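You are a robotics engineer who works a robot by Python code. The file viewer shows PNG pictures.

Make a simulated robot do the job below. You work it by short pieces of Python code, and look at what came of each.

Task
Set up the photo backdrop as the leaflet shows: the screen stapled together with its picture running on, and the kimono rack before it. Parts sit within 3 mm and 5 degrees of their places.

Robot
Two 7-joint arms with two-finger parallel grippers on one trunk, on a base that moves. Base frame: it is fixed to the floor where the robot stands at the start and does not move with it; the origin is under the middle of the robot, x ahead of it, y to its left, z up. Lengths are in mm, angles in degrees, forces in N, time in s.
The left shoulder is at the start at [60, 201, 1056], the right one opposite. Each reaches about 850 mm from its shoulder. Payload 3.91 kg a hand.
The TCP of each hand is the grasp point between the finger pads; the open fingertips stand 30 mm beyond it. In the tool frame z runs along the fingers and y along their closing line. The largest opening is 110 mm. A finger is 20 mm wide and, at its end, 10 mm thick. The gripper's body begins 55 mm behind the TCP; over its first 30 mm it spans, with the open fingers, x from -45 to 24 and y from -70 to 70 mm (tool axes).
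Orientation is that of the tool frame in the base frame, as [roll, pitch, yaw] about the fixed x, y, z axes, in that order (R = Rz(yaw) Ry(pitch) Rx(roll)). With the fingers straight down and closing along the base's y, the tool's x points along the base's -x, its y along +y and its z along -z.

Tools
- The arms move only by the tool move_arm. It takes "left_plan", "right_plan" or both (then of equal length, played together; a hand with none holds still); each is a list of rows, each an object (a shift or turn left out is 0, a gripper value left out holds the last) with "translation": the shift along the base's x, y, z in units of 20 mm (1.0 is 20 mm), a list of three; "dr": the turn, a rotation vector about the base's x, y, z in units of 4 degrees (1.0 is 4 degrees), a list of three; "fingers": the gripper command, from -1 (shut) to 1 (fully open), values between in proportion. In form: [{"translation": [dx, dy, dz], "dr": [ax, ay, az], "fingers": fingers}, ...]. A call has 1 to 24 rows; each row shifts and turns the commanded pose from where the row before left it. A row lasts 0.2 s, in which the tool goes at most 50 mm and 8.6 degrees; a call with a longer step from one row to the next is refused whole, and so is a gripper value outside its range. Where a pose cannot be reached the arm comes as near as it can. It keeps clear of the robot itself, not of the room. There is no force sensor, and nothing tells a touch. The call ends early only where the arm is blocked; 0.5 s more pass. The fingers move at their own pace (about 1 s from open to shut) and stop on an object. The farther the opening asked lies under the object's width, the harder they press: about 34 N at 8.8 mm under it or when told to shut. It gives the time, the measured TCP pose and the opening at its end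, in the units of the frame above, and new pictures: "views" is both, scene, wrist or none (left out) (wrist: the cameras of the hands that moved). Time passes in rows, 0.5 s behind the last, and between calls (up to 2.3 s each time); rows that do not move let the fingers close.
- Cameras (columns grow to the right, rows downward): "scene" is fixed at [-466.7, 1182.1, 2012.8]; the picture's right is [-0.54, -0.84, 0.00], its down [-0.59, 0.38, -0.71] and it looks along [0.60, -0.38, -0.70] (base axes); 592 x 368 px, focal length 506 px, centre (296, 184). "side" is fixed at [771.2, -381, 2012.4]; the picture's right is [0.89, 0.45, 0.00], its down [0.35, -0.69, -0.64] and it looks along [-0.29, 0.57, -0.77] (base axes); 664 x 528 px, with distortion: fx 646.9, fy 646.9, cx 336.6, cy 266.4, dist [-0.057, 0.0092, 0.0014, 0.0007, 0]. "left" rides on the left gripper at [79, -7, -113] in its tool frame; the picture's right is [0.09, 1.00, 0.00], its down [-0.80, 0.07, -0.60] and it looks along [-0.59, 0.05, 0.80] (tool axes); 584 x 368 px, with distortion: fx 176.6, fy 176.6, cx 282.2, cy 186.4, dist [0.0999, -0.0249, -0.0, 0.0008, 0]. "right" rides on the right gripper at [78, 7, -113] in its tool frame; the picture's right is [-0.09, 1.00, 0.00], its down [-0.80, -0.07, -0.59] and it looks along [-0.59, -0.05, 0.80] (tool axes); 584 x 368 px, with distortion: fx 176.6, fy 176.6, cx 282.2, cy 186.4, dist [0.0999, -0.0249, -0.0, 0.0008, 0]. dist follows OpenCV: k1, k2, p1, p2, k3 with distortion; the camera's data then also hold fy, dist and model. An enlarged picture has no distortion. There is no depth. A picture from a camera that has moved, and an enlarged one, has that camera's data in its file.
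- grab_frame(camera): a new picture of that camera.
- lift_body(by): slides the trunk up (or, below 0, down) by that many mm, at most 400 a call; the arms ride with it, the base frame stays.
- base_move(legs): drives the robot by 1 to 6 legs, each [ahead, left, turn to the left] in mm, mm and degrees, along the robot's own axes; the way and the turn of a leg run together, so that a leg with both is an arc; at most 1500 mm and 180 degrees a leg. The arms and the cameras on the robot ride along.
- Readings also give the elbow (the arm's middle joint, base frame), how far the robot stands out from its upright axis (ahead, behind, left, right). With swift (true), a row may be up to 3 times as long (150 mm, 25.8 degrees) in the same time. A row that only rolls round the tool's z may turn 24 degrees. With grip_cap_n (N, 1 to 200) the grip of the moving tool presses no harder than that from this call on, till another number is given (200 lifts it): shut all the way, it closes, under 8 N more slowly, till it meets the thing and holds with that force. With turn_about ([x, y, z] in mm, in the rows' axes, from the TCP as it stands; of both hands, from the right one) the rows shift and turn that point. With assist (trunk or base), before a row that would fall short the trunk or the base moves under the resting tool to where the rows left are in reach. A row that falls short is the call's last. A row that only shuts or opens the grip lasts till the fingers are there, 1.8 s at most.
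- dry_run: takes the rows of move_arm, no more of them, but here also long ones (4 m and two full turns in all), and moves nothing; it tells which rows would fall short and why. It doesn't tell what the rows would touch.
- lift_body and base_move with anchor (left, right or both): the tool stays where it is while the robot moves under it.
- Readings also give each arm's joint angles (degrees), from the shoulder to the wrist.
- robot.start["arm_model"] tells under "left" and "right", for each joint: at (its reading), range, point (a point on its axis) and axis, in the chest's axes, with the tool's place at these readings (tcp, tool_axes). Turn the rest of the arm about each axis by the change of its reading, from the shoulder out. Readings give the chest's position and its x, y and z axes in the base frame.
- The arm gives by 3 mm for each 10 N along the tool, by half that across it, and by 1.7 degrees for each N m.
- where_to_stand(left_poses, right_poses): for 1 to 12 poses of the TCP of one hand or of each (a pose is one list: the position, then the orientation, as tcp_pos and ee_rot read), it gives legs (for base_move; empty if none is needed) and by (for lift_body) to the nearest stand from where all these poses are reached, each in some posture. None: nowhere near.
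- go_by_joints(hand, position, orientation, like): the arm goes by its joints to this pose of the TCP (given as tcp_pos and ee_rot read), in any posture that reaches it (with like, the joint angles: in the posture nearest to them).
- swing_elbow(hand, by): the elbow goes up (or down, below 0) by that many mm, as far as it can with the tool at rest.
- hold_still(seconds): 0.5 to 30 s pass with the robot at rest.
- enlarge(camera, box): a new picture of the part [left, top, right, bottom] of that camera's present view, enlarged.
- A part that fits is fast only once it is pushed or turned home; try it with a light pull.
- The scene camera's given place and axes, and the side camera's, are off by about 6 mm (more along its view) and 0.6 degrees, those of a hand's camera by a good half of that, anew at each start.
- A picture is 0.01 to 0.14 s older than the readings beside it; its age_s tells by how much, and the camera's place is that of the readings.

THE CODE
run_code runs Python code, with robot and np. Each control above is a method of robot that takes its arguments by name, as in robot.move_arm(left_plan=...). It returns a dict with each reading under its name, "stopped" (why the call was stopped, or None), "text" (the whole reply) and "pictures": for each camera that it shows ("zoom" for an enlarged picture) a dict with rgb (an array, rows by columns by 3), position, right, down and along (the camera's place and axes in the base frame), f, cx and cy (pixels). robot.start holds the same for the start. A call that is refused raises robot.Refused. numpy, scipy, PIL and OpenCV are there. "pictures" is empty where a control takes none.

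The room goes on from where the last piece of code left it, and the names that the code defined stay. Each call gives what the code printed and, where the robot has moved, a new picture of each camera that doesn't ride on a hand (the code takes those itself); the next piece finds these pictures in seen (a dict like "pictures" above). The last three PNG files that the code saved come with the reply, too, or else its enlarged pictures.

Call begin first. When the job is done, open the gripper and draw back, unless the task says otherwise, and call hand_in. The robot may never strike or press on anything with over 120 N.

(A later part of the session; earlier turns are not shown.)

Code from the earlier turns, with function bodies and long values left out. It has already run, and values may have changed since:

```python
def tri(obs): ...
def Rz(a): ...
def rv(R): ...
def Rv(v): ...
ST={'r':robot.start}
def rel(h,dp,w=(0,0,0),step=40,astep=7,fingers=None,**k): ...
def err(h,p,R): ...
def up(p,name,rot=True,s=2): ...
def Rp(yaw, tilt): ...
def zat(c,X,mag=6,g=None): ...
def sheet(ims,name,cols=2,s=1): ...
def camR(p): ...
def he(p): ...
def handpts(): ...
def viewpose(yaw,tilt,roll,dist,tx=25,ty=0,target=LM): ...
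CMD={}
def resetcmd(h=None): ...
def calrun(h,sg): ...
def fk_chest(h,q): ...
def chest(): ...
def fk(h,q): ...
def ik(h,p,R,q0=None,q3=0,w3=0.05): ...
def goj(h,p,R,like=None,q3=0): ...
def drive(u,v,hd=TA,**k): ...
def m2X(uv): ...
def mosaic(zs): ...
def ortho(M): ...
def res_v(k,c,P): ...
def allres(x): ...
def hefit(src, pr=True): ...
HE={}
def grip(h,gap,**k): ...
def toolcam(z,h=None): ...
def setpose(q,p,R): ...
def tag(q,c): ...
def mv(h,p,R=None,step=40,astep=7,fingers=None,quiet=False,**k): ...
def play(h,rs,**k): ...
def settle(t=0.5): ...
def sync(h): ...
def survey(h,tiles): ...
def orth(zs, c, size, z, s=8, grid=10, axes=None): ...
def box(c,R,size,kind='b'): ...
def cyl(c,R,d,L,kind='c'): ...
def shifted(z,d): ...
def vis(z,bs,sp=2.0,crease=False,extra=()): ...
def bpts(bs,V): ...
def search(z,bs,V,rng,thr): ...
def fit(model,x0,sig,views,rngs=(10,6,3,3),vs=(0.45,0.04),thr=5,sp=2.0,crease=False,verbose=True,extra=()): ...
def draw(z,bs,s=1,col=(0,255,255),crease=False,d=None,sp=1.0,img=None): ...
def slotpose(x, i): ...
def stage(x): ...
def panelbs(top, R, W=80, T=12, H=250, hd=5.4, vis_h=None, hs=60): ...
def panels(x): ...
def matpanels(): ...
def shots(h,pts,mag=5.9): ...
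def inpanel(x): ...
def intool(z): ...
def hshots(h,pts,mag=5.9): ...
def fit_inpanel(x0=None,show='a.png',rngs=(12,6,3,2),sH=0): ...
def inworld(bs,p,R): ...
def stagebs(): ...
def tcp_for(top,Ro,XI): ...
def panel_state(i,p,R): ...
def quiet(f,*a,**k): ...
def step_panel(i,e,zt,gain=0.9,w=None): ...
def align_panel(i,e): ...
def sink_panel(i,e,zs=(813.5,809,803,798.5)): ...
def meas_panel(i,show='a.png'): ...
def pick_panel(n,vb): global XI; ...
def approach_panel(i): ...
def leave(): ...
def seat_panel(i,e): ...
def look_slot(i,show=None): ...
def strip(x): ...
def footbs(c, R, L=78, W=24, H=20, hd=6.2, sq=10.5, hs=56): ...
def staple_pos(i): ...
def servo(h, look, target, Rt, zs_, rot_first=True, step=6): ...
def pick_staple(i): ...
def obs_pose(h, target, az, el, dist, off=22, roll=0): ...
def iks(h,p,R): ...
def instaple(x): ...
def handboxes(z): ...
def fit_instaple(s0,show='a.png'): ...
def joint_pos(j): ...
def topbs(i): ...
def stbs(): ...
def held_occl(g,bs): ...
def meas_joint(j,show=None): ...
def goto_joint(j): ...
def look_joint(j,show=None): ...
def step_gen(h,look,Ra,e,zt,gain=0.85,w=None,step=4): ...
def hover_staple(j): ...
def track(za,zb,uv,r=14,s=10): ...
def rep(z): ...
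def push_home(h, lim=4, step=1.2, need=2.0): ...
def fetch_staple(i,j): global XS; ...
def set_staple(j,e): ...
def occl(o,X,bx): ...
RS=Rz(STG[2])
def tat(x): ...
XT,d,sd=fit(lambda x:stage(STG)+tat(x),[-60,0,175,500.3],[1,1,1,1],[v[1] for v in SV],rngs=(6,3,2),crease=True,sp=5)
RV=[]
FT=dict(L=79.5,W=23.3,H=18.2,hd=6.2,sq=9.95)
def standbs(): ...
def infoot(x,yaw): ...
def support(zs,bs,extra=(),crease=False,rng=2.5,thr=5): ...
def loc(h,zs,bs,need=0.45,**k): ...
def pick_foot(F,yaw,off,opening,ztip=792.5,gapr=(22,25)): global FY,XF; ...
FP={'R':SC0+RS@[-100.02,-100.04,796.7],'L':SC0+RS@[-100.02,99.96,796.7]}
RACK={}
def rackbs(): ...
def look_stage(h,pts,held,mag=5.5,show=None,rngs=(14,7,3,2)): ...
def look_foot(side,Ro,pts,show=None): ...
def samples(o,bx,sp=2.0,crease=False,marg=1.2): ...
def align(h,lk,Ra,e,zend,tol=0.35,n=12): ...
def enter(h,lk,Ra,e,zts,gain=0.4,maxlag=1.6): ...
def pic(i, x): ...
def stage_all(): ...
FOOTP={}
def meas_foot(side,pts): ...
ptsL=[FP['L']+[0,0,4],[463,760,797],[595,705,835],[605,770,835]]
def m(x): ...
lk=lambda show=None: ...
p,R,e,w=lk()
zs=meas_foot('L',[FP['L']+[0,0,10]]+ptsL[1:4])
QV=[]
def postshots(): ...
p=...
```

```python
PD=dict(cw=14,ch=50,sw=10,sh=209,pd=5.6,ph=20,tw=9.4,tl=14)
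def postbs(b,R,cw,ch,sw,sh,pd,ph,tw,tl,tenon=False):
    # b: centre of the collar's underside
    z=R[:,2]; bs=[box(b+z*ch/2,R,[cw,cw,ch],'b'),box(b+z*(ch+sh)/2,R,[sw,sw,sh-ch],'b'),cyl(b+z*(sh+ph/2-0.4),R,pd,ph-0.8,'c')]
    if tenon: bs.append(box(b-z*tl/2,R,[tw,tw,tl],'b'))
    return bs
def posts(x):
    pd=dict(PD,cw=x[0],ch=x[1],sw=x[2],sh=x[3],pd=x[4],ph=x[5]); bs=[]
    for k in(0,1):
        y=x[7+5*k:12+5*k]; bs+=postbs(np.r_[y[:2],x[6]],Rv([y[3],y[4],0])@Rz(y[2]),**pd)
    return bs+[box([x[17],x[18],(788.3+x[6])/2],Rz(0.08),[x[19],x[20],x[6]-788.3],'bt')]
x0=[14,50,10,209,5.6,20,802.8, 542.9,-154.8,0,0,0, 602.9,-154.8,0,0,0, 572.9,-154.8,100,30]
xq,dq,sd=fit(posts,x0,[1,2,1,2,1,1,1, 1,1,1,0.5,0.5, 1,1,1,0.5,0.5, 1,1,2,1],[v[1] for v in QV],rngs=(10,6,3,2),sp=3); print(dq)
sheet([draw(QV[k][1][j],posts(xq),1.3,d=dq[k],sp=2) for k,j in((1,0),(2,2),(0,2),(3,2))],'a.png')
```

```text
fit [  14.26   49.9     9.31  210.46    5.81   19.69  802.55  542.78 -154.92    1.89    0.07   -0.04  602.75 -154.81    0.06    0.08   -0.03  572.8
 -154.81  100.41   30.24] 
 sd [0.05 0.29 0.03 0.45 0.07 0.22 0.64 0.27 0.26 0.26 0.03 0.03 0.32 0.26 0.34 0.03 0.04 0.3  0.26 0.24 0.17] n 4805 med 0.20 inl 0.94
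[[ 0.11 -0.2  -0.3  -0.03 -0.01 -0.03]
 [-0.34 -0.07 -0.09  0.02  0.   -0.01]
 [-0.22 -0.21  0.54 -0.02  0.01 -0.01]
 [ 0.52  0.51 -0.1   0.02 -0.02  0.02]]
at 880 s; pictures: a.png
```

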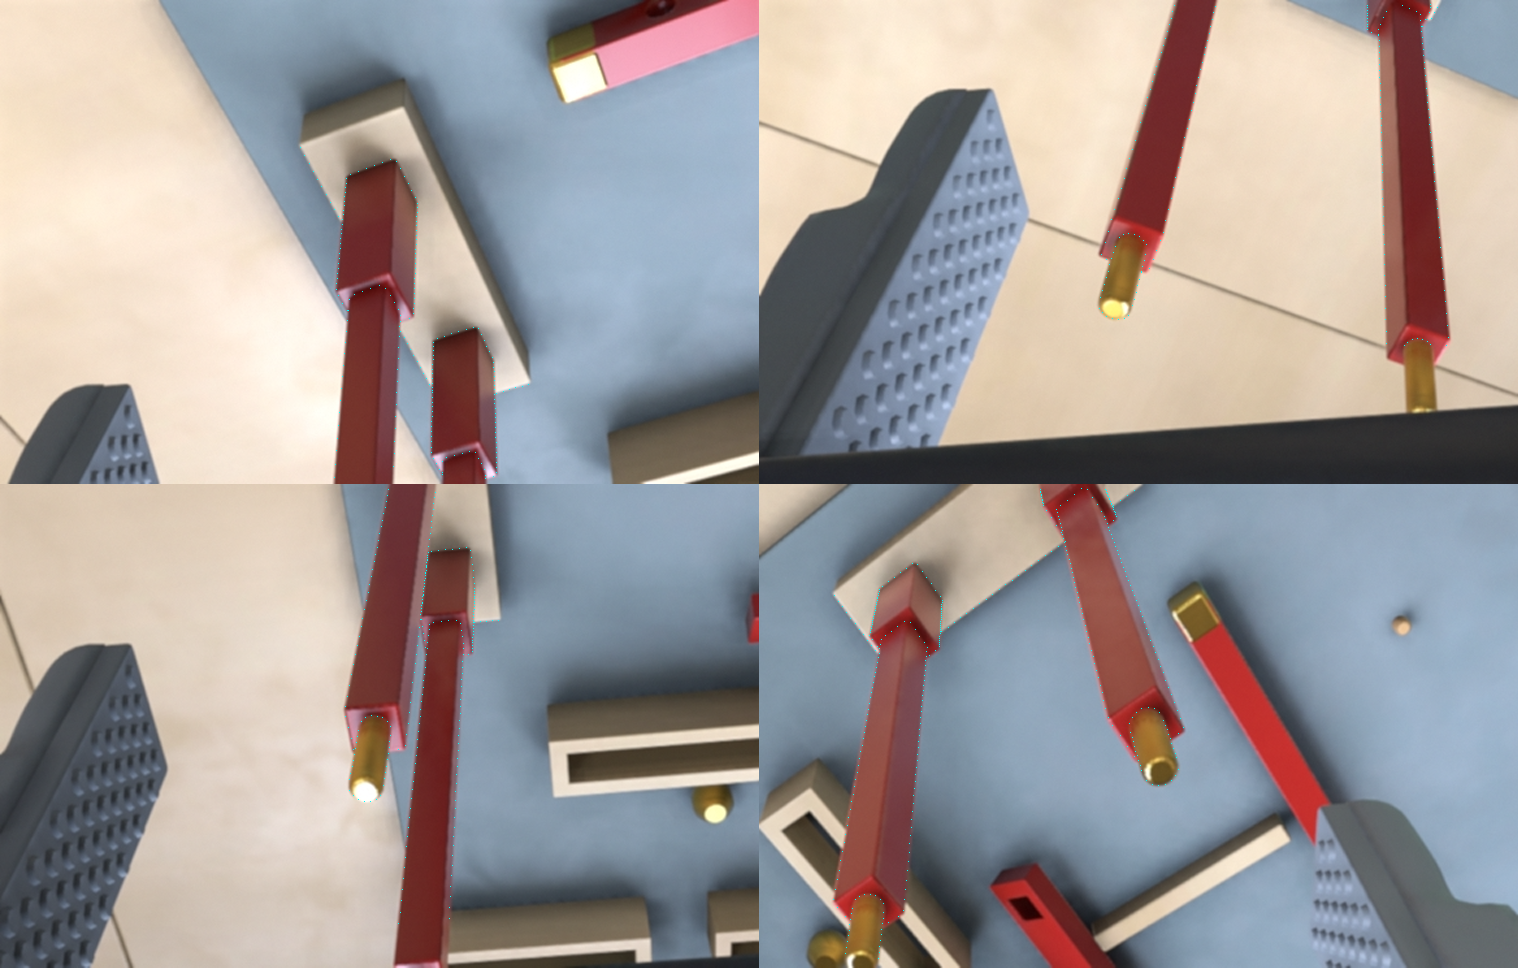

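```python
PD.update(cw=14.26,ch=49.9,sw=9.31,sh=210.2,pd=5.8,ph=19.8); ZST=802.55
POSTM={0:(np.array([542.78,-154.92,ZST]),1.9),1:(np.array([602.75,-154.81,ZST]),0.06)}
def matposts(): return [b for k in POSTM for b in postbs(POSTM[k][0],Rz(POSTM[k][1]),**PD)]+[box([572.8,-154.81,795.4],Rz(0.08),[100.4,30.2,14.3],'bt')]
def inpost(x): return postbs(np.array(x[:3]),Rp(0,0).T@Rv(x[3:6]),**dict(PD,tl=x[6],tw=x[7]),tenon=True)
def fit_inpost(x0,show='a.png',sig=(0.8,0.4,0.5,0.4,0.6,1.0,0,0)):
    g,zs=hshots('right',[[3,0,170],[0,0,40],[0,0,-10]],5.9); ts=[intool(z) for z in zs]
    x,d,sd=fit(inpost,x0,sig,[ts],rngs=(10,5,3,2),vs=None,sp=2)
    if show: sheet([draw(t,inpost(x),1.3,sp=2) for t in ts],show)
    return x
def pick_post(k):
    b,a=POSTM[k]; Rt=Rp(a,0); zt=986
    mv('right',[b[0],b[1],1100],Rt,quiet=True); grip('right',34); mv('right',[b[0],b[1],1075],Rt,step=25,quiet=True)
    def look():
        settle(); g,zs=shots('right',[b+[0,0,25],b+[0,0,min(205,CMD['right'][0][2]-ZST-20)]],5.5)
        return quiet(loc,'right',zs,matposts(),rngs=(14,7,3,2),vs=(1.2,0.04),setc=False)
    p,R=servo('right',look,b,Rt,(1050,1020,996,zt),step=10)
    if np.abs(p-np.r_[b[:2],zt]).max()>1.6: raise RuntimeError('off')
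    grip('right',0); settle(); gp=ST['r']['right_finger_gap']; print('gap',gp)
    if not 8<gp<10.5: raise RuntimeError('grip')
    POSTM.pop(k); rel('right',[0,0,20],step=5); rel('right',[0,0,50],step=20); settle()
    x0=R.T@(b-p); x0[1]=0; return np.r_[x0,0,0,0,14,9.3]
x0=pick_post(0); print(x0)
mv('right',[480,-150,1060],Rp(0,0),quiet=True); settle()
XQ=fit_inpost(x0)
p=CMD['right'][0]-[0,0,185]; up(zat('side',p,5.9),'b.png')
```

```text
e [ 0.31  0.49 -0.19] [-0.12  0.02 -0.21]
  e [ 0.34 -0.47 -0.44] [-0.12 -0.04 -0.24]
  e [-0.25 -0.09  0.31] [-0.14 -0.04 -0.23]
  e [-0.26  0.06 -0.87] [-0.1   0.01 -0.22]
gap 9.2
[ -0.3    0.   182.58   0.     0.     0.    14.     9.3 ]
fit [ -0.02   0.19 182.57   0.04  -0.03   0.33  14.     9.3 ] 
 sd [0.25 0.08 0.49 0.06 0.31 0.48 0.   0.  ] n 205 med 0.24 inl 0.89
at 896 s; pictures: scene, side, a.png, b.png
```

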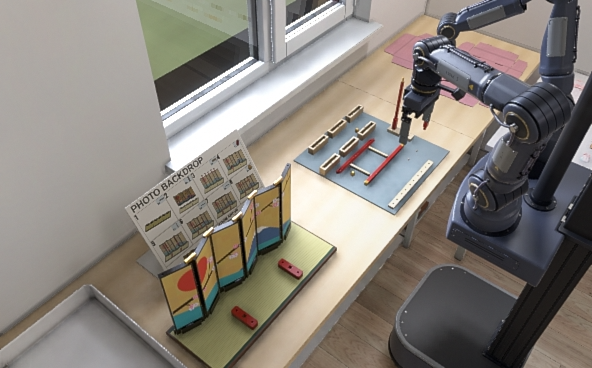

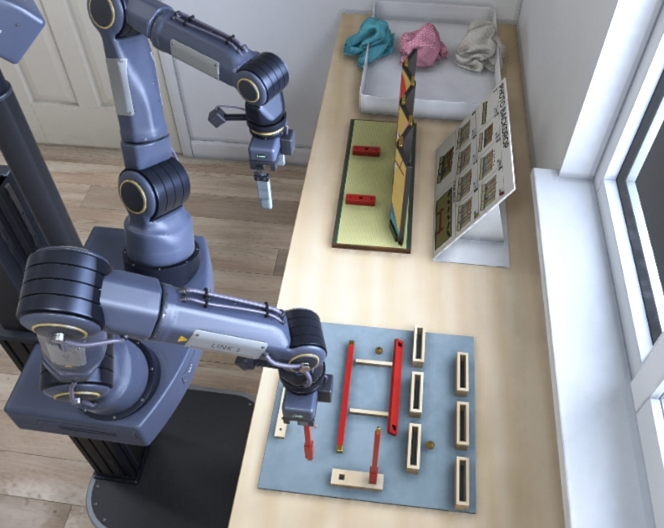

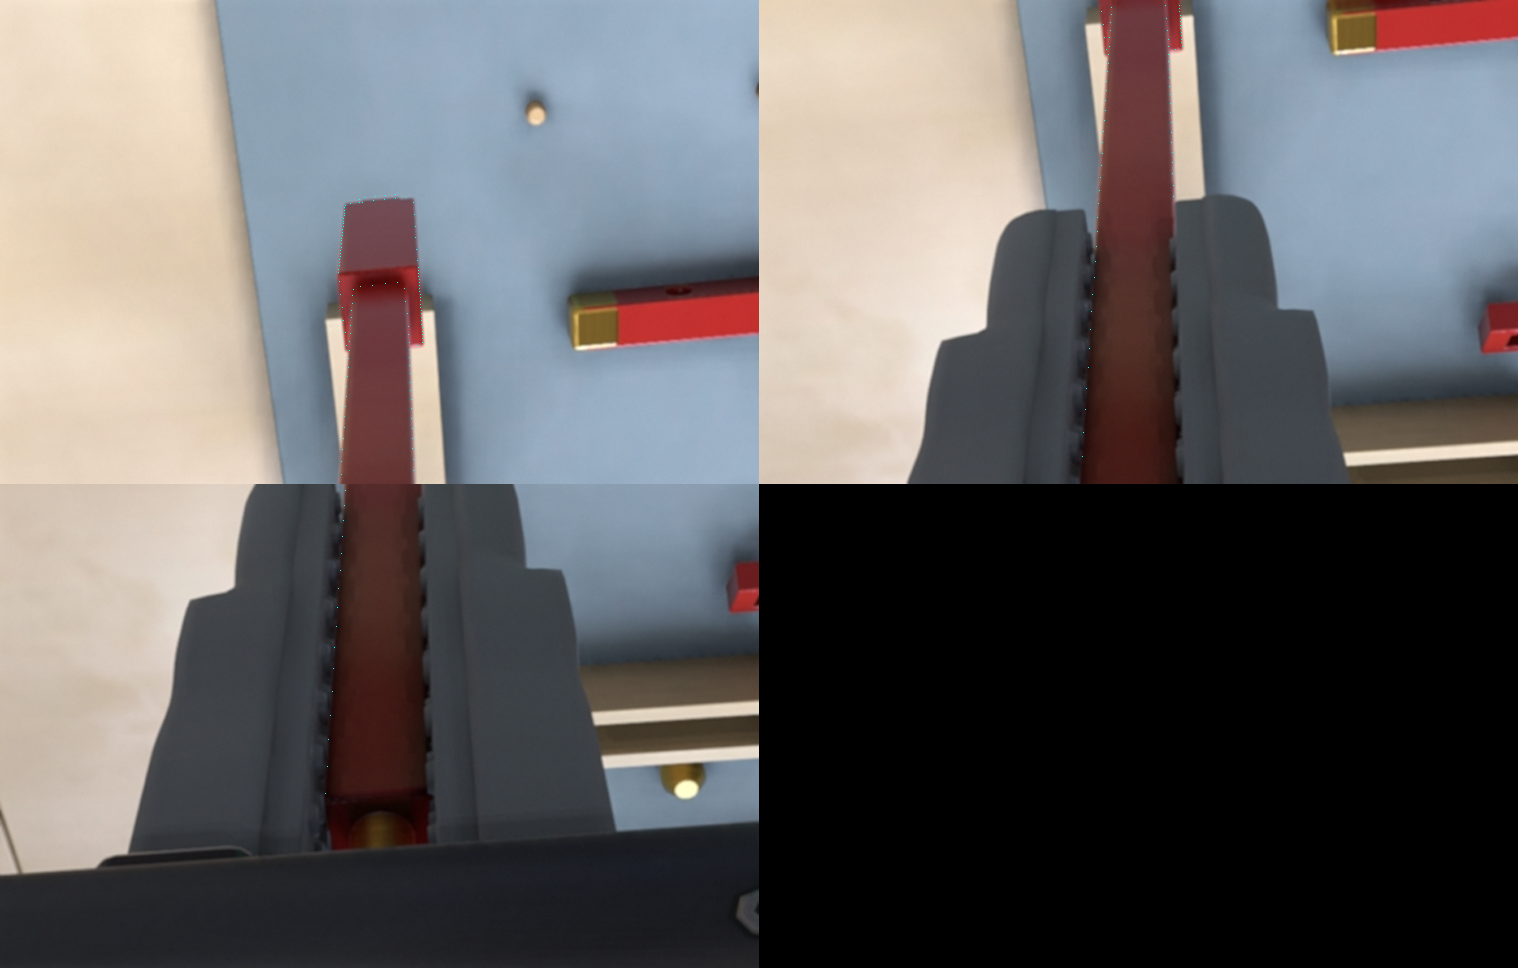

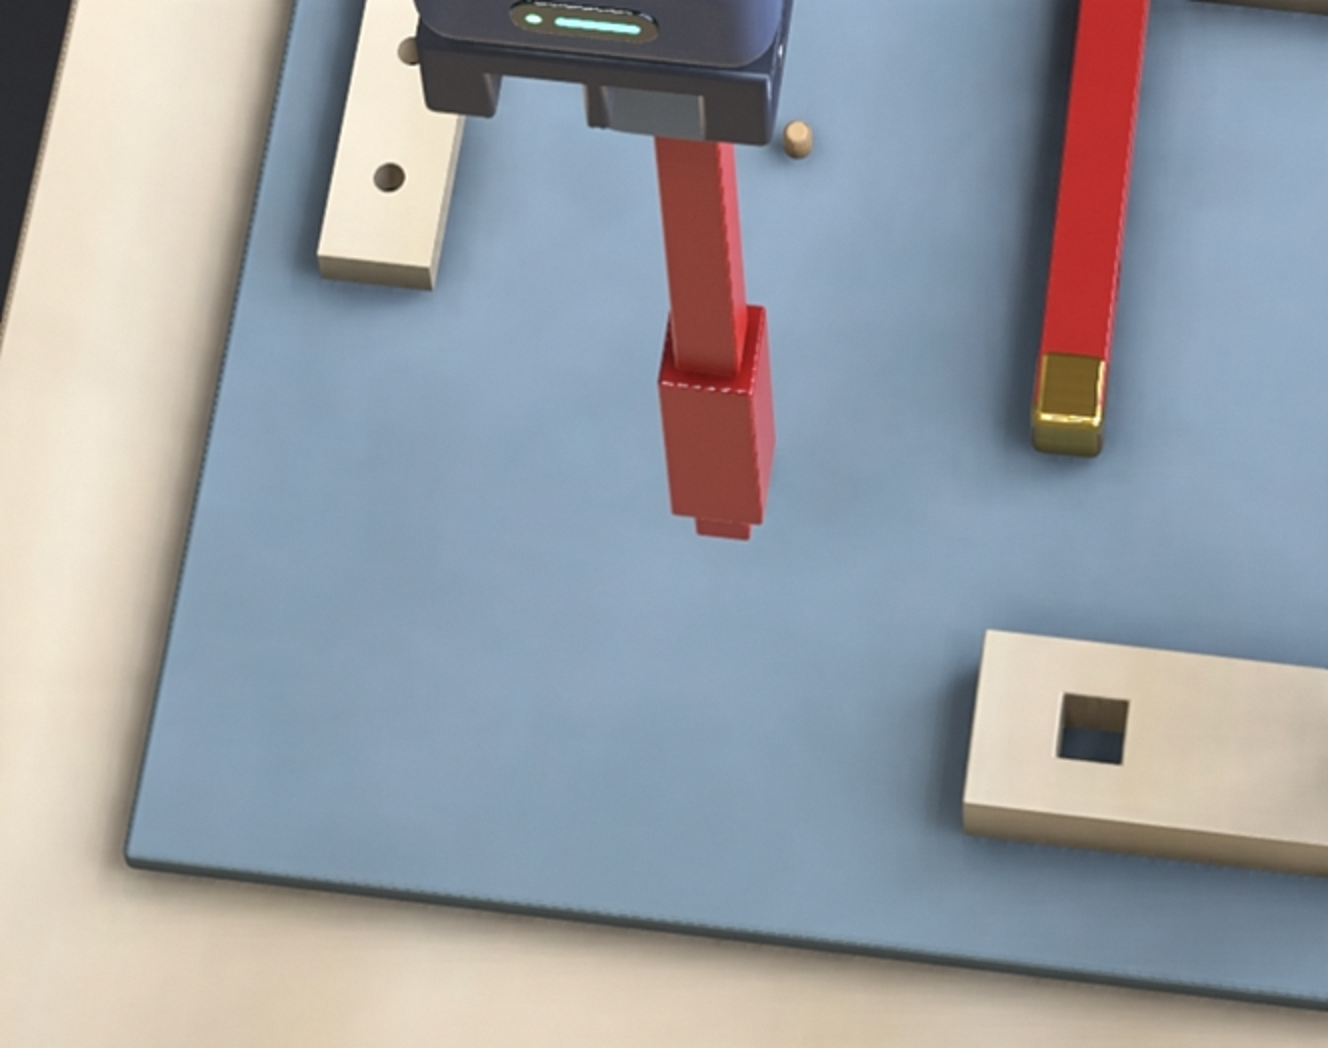

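```python
def look_post(side,show=None):
    c,Rf=FOOTP[side]; settle(); g,zs=shots('right',[c+[-12,0,0],c+[-35,(60 if side=='R' else -60),-18]],5.9)
    held=inpost(XQ); ex_=held_occl(g,held); base_=[b for b in tat(XT)]
    def m(x): return footbs(c+[x[0],x[1],0],Rz(x[2])@Rf,**FT)+base_
    x,d,sd=fit(m,[0,0,0],[0.25,0.25,0.3],[zs],rngs=(14,7,3,2),vs=(1.0,0.04),extra=ex_,verbose=False); d=d[0]
    R=Rv(d[3:])@zs[0]['tR']; p=zs[0]['position']+d[:3]-R@HE['right']['p']
    for z in zs: setpose(z,p,R)
    s,n=support(zs[:1],m(x)[:5],ex_)
    if show or s<0.5: sheet([draw(z,m(x)+inworld(held,p,R),1.3,sp=2) for z in zs],show or 'fail.png')
    if s<0.5: raise RuntimeError('foot not seen %.2f'%s)
    b=inworld(held,p,R)[3]; tip=b[0]-b[1][:,2]*b[2][2]; Rg=Rz(x[2])@Rf@Rz(-90)
    return p,R,RS.T@(tip-c-[x[0],x[1],0]),rv(Rg.T@b[1])
def hover_post(side):
    c,Rf=FOOTP[side]; drive(30,c[1]+150); sync('right'); sync('left')
    Ro=Rf@Rz(-90); Ri=Rp(0,0).T@Rv(XQ[3:6]); Rt=Ro@Ri.T
    mv('right',c+[0,0,14+35]-Rt@XQ[:3],Rt,step=20,quiet=True)
    lk=lambda show=None:look_post(side,show); p,R,e,w=lk(); print(e,w)
    p,R,e,w=step_gen('right',lk,RS,e,20,1.0,w=-0.55*w,step=8)
    p,R,e,w=align('right',lk,RS,e,1.3,tol=0.3,n=16); lk('a.png'); return lk,e
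mv('right',[440,-110,1070],Rp(0,0),quiet=True)
lk,e=hover_post('L')
up(zat('scene',FOOTP['L'][0],5.9),'b.png')
```

```text
base (array([ 35.12, 946.15]), 19.1)
[-0.73 -1.01 35.22] [-0.16  0.22 -0.03]
zt 20.0 e [ 1.26  1.02 19.38] w [ 0.24 -0.16  0.15]
zt 11.4 e [-0.04 -0.06 12.34] w [ 0.2  -0.19  0.04]
zt 8.3 e [ 0.03 -0.21  7.71] w [ 0.15 -0.16  0.09]
zt 3.7 e [0.79 0.58 4.02] w [ 0.2  -0.11  0.12]
zt 2.3 e [-0.31  0.05  1.54] w [ 0.2  -0.13  0.07]
zt 1.3 e [-0.25  0.07  1.55] w [ 0.2  -0.13  0.07]
at 911 s; pictures: scene, side, a.png, b.png
```

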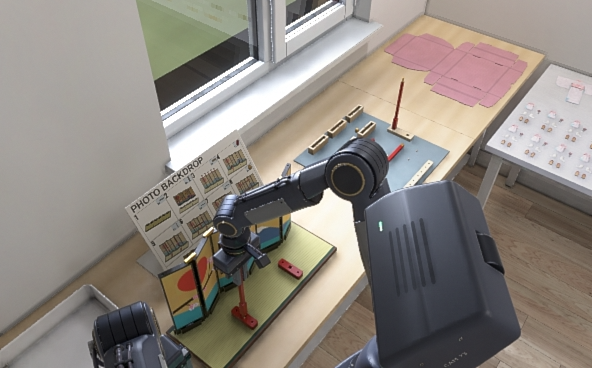

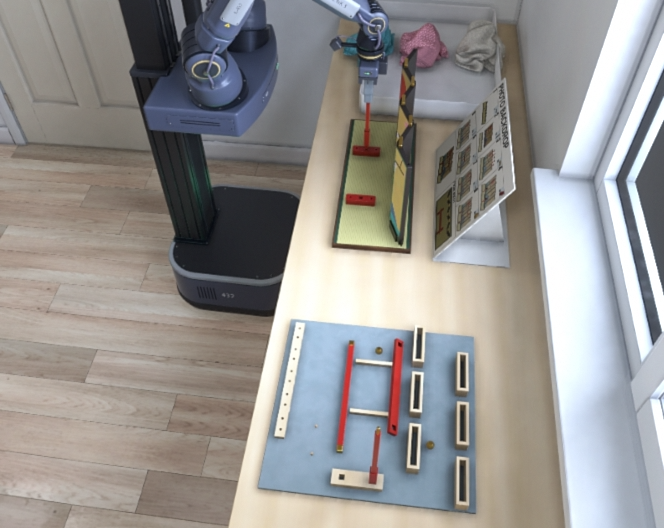

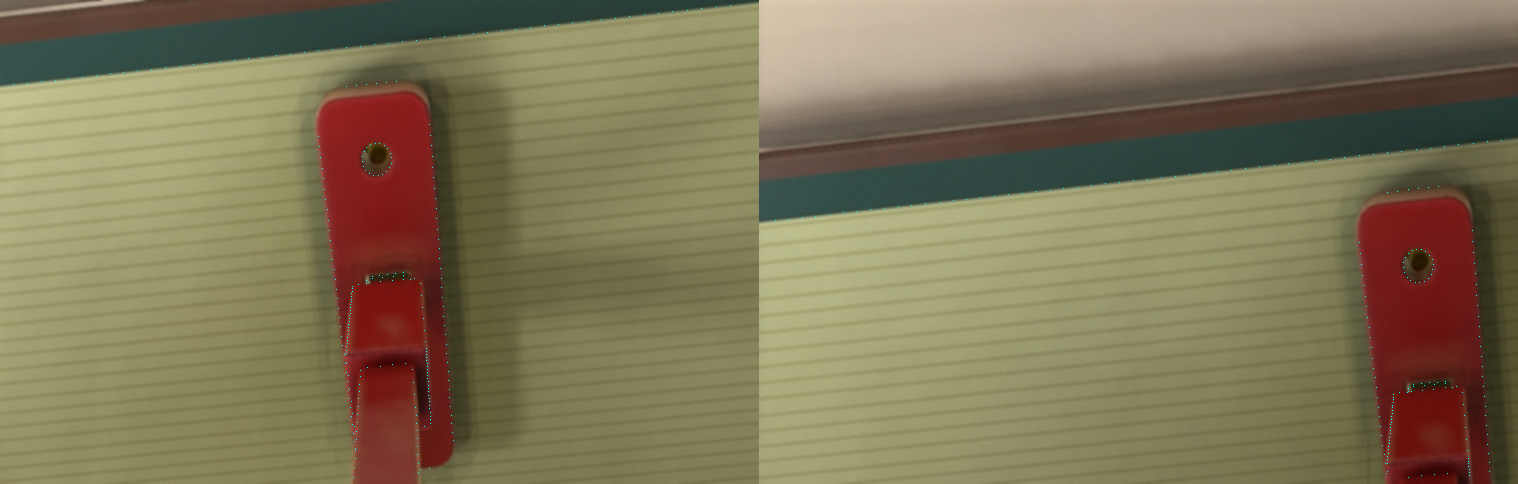

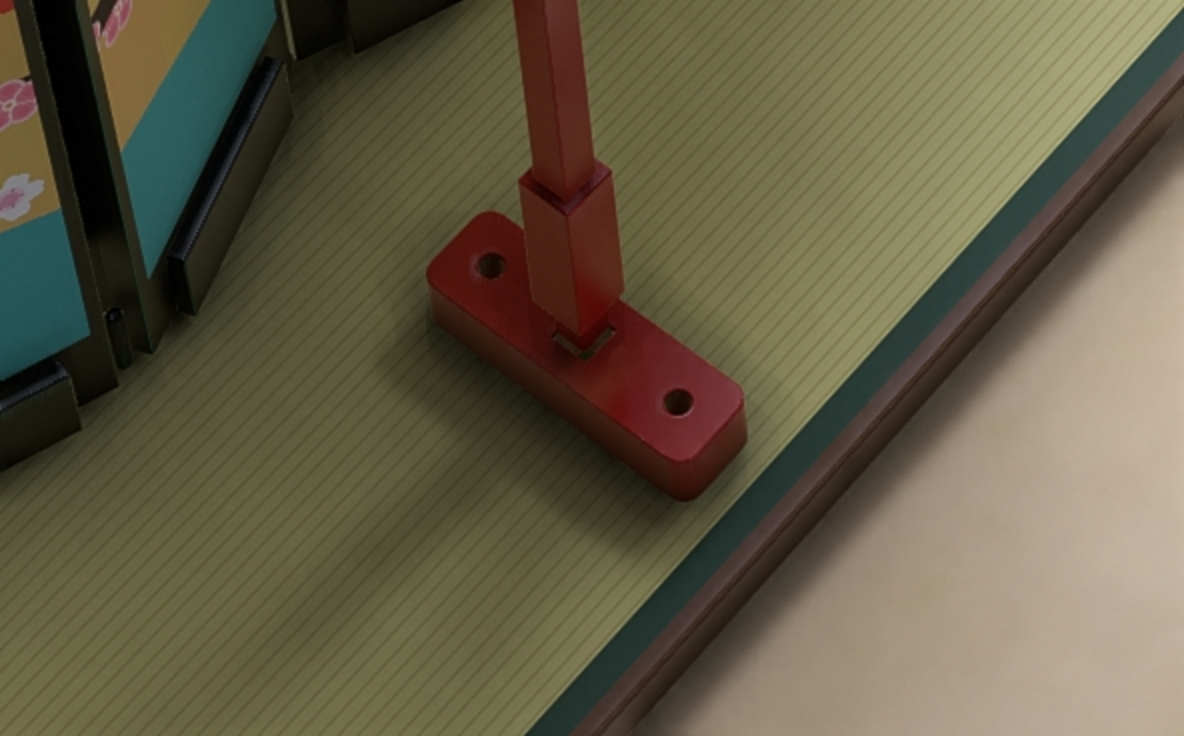

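```python
p,R,e,w=enter('right',lk,RS,e,(-1.5,-4,-8,-12))
push_home('right'); p,R,e,w=lk(); print(e,w)
up(zat('scene',FOOTP['L'][0],5.9),'b.png')
```

```text
zt -1.5 e [-0.29 -0.32 -1.59] w [ 0.15 -0.12  0.1 ]
zt -4.0 e [-0.26 -0.25 -4.32] w [ 0.14 -0.17  0.11]
zt -8.0 e [-0.3  -0.04 -7.55] w [ 0.24 -0.18  0.18]
zt -12.0 e [  0.04  -0.38 -12.09] w [ 0.18 -0.14  0.18]
  push 1.2 lag 0.5
  push 2.4 lag -0.6
  push 3.6 lag 0.4
  push 4.8 lag 1.3
  push 6.0 lag 2.5
[  0.54   0.04 -15.23] [ 0.15 -0.15  0.17]
at 921 s; pictures: scene, side, b.png
```

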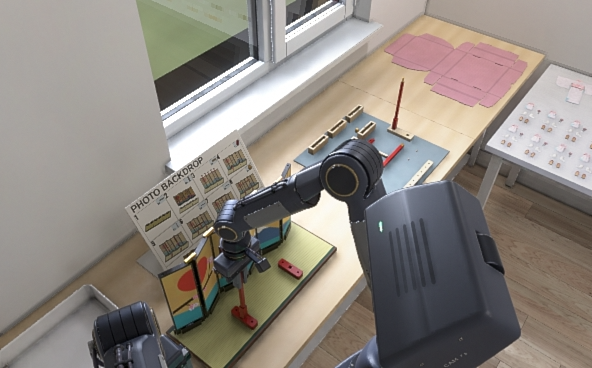

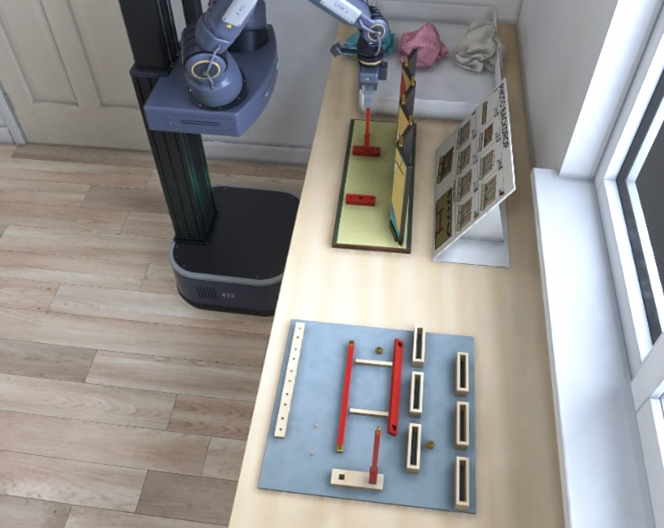

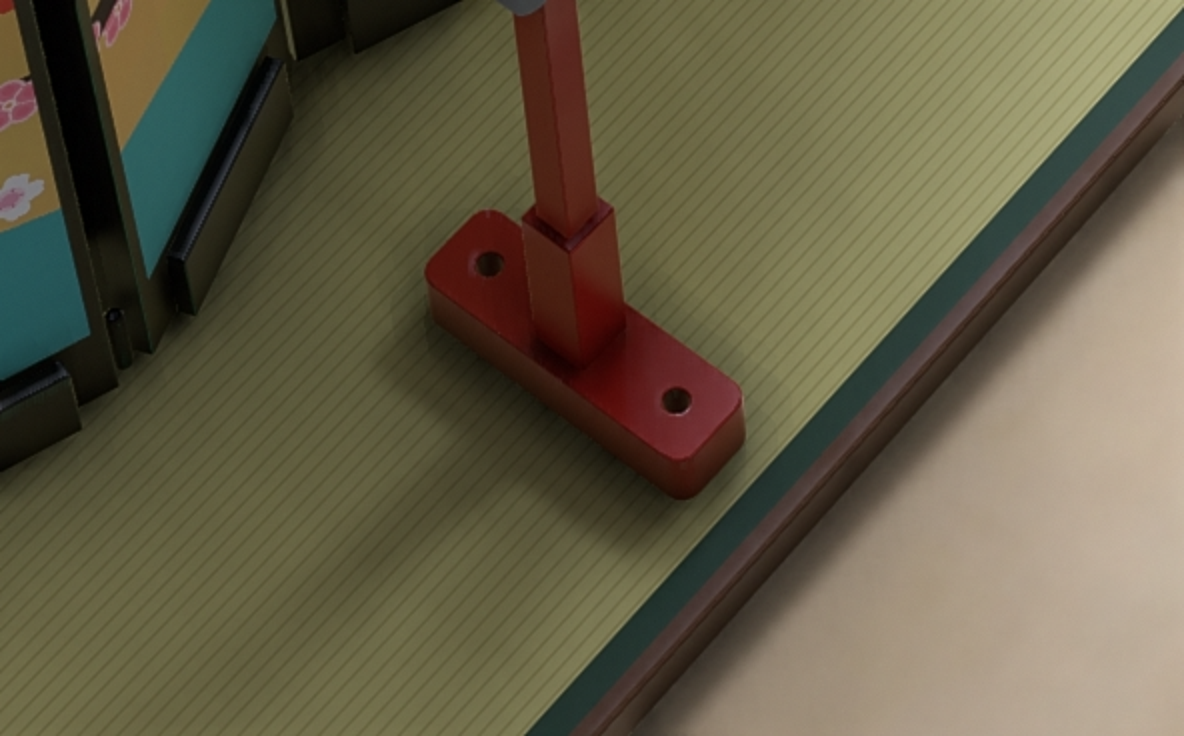

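```python
POSTP={}
def meas_post(side,show=None):
    c,Rf=FOOTP[side]; settle(); g,zs=shots('right',[c+[-10,0,15],c+[0,0,205],c+[-35,(60 if side=='R' else -60),-18]],5.9)
    def m(x): return footbs(c+[x[0],x[1],0],Rz(x[2])@Rf,**FT)+postbs(c+[x[0]+x[3],x[1]+x[4],0],Rv([x[6],x[7],x[5]])@Rf@Rz(-90),**PD)+tat(XT)
    x,d,sd=fit(m,np.zeros(8),[0.4,0.4,0.4,0.3,0.3,1.5,0.4,0.4],[zs],rngs=(12,6,3,2),vs=(0.8,0.04))
    FOOTP[side]=(c+[x[0],x[1],0],Rz(x[2])@Rf); POSTP[side]=(c+[x[0]+x[3],x[1]+x[4],0],Rv([x[6],x[7],x[5]])@Rf@Rz(-90))
    RACK[side]=m(x)[:8]
    if show: sheet([draw(z,m(x),1.3,d=d[0],sp=2) for z in zs[:2]],show)
def release_post(side):
    grip('right',34); rel('right',[0,0,100],step=15); sync('right'); meas_post(side,'c.png')
    p=CMD['right'][0]; mv('right',[440,p[1]-30,1130],Rp(0,0),quiet=True)
release_post('L')
drive(70,50); sync('right'); sync('left')
x0=pick_post(1)
mv('right',[460,-120,1070],Rp(0,0),quiet=True); settle()
XQ=fit_inpost(x0,show=None)
lk,e=hover_post('R')
up(zat('side',FOOTP['R'][0],5.9),'b.png')
```

```text
fit [ 0.31  0.17 -0.13  0.06 -0.42  0.98 -0.08 -0.  ] 
 sd [0.15 0.36 0.16 0.21 0.09 0.5  0.05 0.09] n 686 med 0.28 inl 0.83
base (array([73.95, 54.07]), 19.0)
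  e [-0.58 -0.14 -0.27] [ 0.07  0.11 -0.27]
  e [-0.03  0.32 -0.74] [ 0.06  0.14 -0.26]
  e [-0.15  0.33 -0.13] [ 0.06  0.19 -0.27]
  e [-0.38  0.11  0.37] [ 0.03  0.18 -0.28]
gap 9.5
fit [ -1.12   0.1  183.74   0.04  -0.04   0.82  14.     9.3 ] 
 sd [0.25 0.08 0.49 0.07 0.36 0.52 0.   0.  ] n 203 med 0.31 inl 0.90
base (array([ 19.71, 751.48]), 20.4)
[-0.82 -1.27 35.53] [0.03 0.13 0.18]
zt 20.0 e [ 1.23  0.35 19.26] w [0.01 0.05 0.15]
zt 11.3 e [-0.5   0.21 10.91] w [-0.01  0.15  0.17]
zt 6.9 e [ 0.31 -0.11  7.7 ] w [-0.    0.05  0.12]
zt 3.7 e [-0.02 -0.1   3.17] w [-0.01  0.12  0.08]
zt 1.5 e [0.04 0.09 0.12] w [0.02 0.18 0.18]
at 956 s; pictures: scene, side, c.png, a.png, b.png
```

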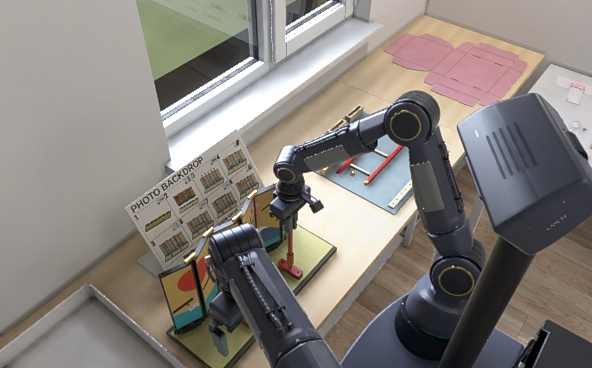

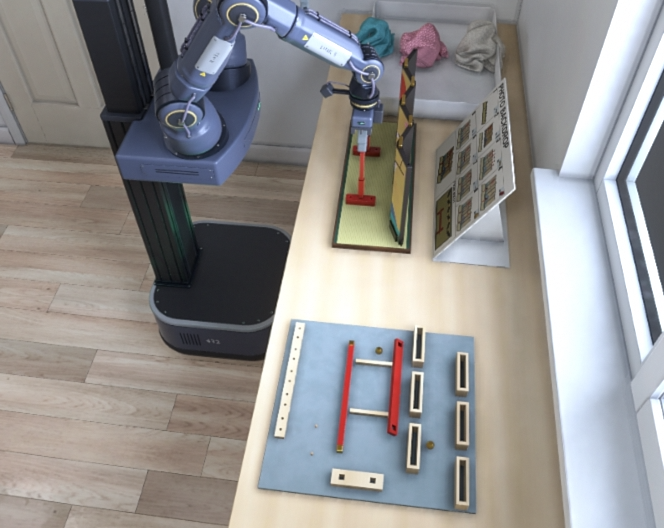

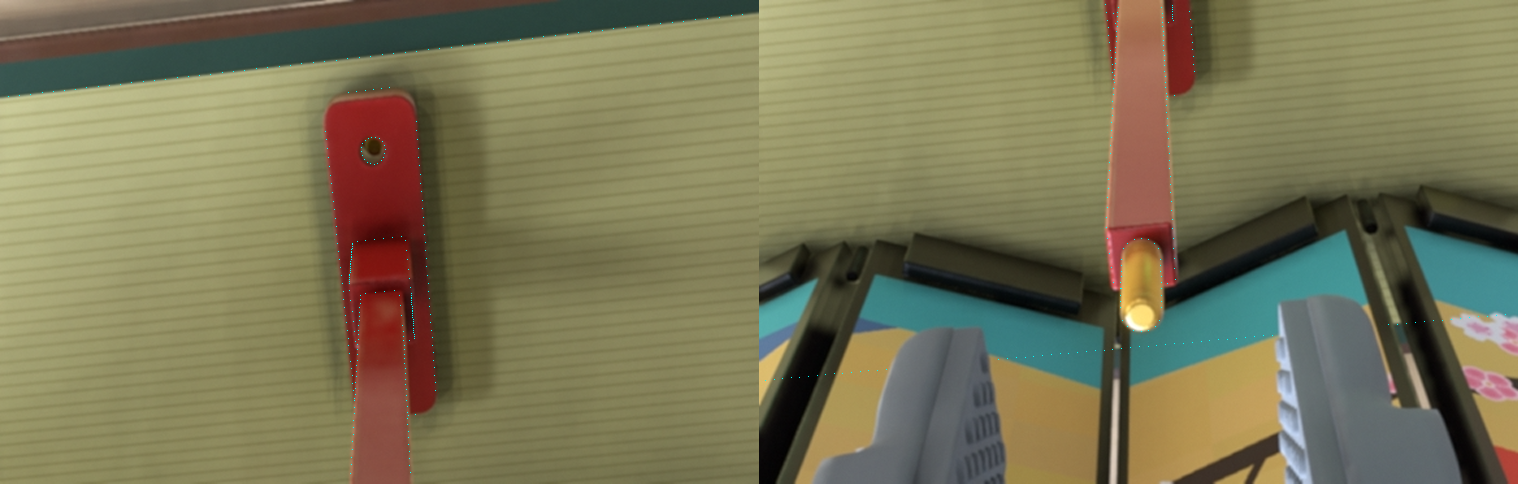

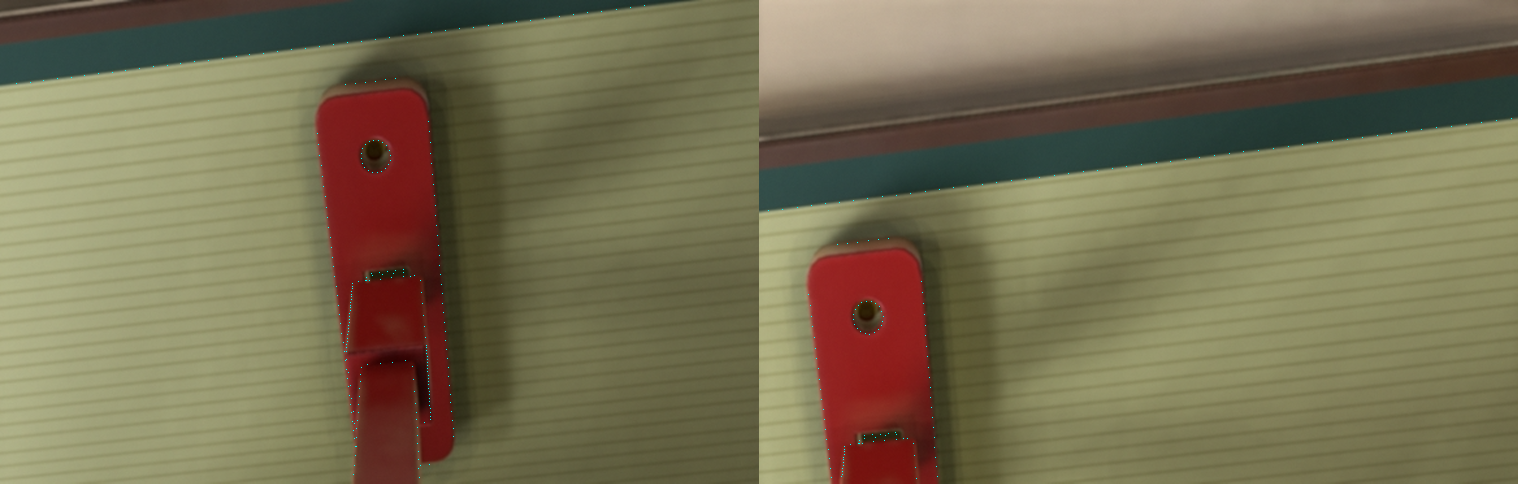

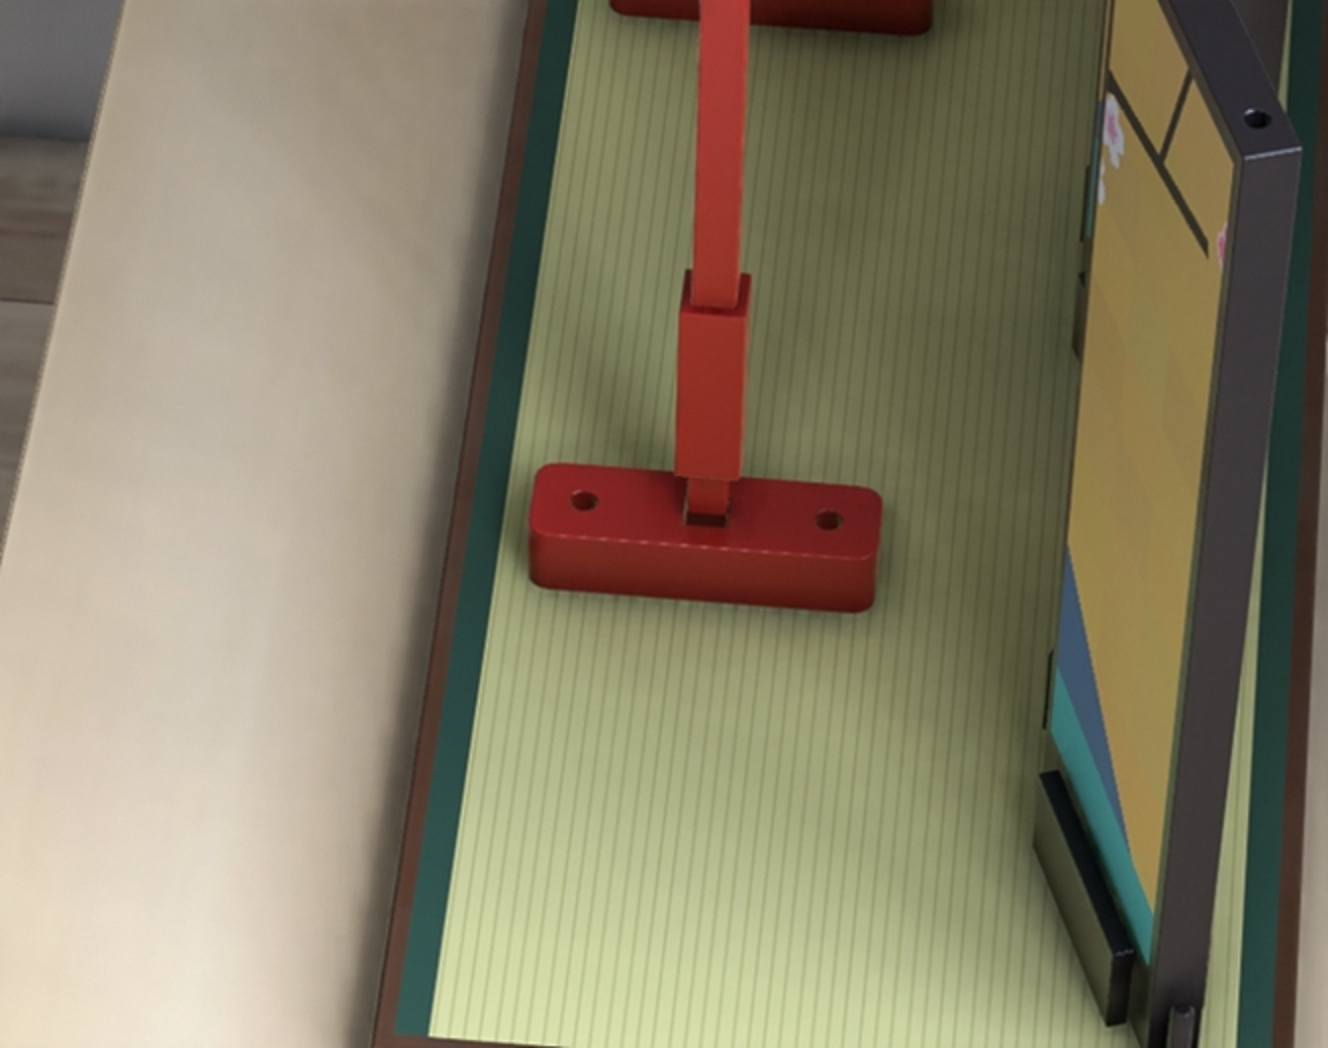

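```python
p,R,e,w=lk()
p,R,e,w=enter('right',lk,RS,e,(-2,-4.5,-8,-12))
push_home('right'); p,R,e,w=lk(); print(e,w)
if e[2]>-13: raise RuntimeError('not home')
up(zat('side',FOOTP['R'][0],5.9),'a.png')
release_post('R')
def railbs(c,R,L,W,H,sq,hs=200,top=True):
    # y: long axis, z: hole axis
    bs=[box(c,R,[W,L,H],'b')]
    for s in(-1,1): bs.append(box(c+s*hs/2*R[:,1]+R[:,2]*H/2,R,[sq,sq,0.01],'r'))
    return bs
def lrail(x): return railbs(np.array(x[:3]),Rz(x[3])@Rv([0,x[4],0]),*x[5:10])
for u,v,n in ((629.8,174,'ridge L'),): pass
print(tri([(dict(position=RV[2][0]['position'],right=np.array([0,-1,0.]),down=np.array([-1,0,0.]),along=np.array([0,0,-1.]),f=1,cx=0,cy=0),-(174.5-RV[2][0]['position'][1])/(RV[2][0]['position'][2]-801),-(630.5-RV[2][0]['position'][0])/(RV[2][0]['position'][2]-801)),
 (dict(position=RV[3][0]['position'],right=np.array([0,-1,0.]),down=np.array([-1,0,0.]),along=np.array([0,0,-1.]),f=1,cx=0,cy=0),-(178.2-RV[3][0]['position'][1])/(RV[3][0]['position'][2]-801),-(630.8-RV[3][0]['position'][0])/(RV[3][0]['position'][2]-801))]))
```

```text
zt -2.0 e [-0.1   0.34 -1.52] w [-0.    0.1   0.19]
zt -4.5 e [ 0.04 -0.   -4.26] w [0.09 0.09 0.22]
zt -8.0 e [ 0.1  -0.44 -7.72] w [-0.    0.14  0.21]
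zt -12.0 e [  0.29   0.2  -12.03] w [-0.02  0.02 -0.1 ]
  push 1.2 lag -0.5
  push 2.4 lag -0.5
  push 3.6 lag 0.3
  push 4.8 lag 1.1
  push 6.0 lag 2.2
[  0.25   0.35 -15.75] [ 0.18  0.06 -0.45]
fit [ 0.3   0.18  0.29  0.04 -0.3   0.9  -0.07 -0.04] 
 sd [0.15 0.36 0.18 0.21 0.1  0.54 0.05 0.09] n 605 med 0.29 inl 0.85
(array([628.57, 173.1 , 807.64]), [0.15, 0.15])
at 971 s; pictures: scene, side, a.png, c.png
```

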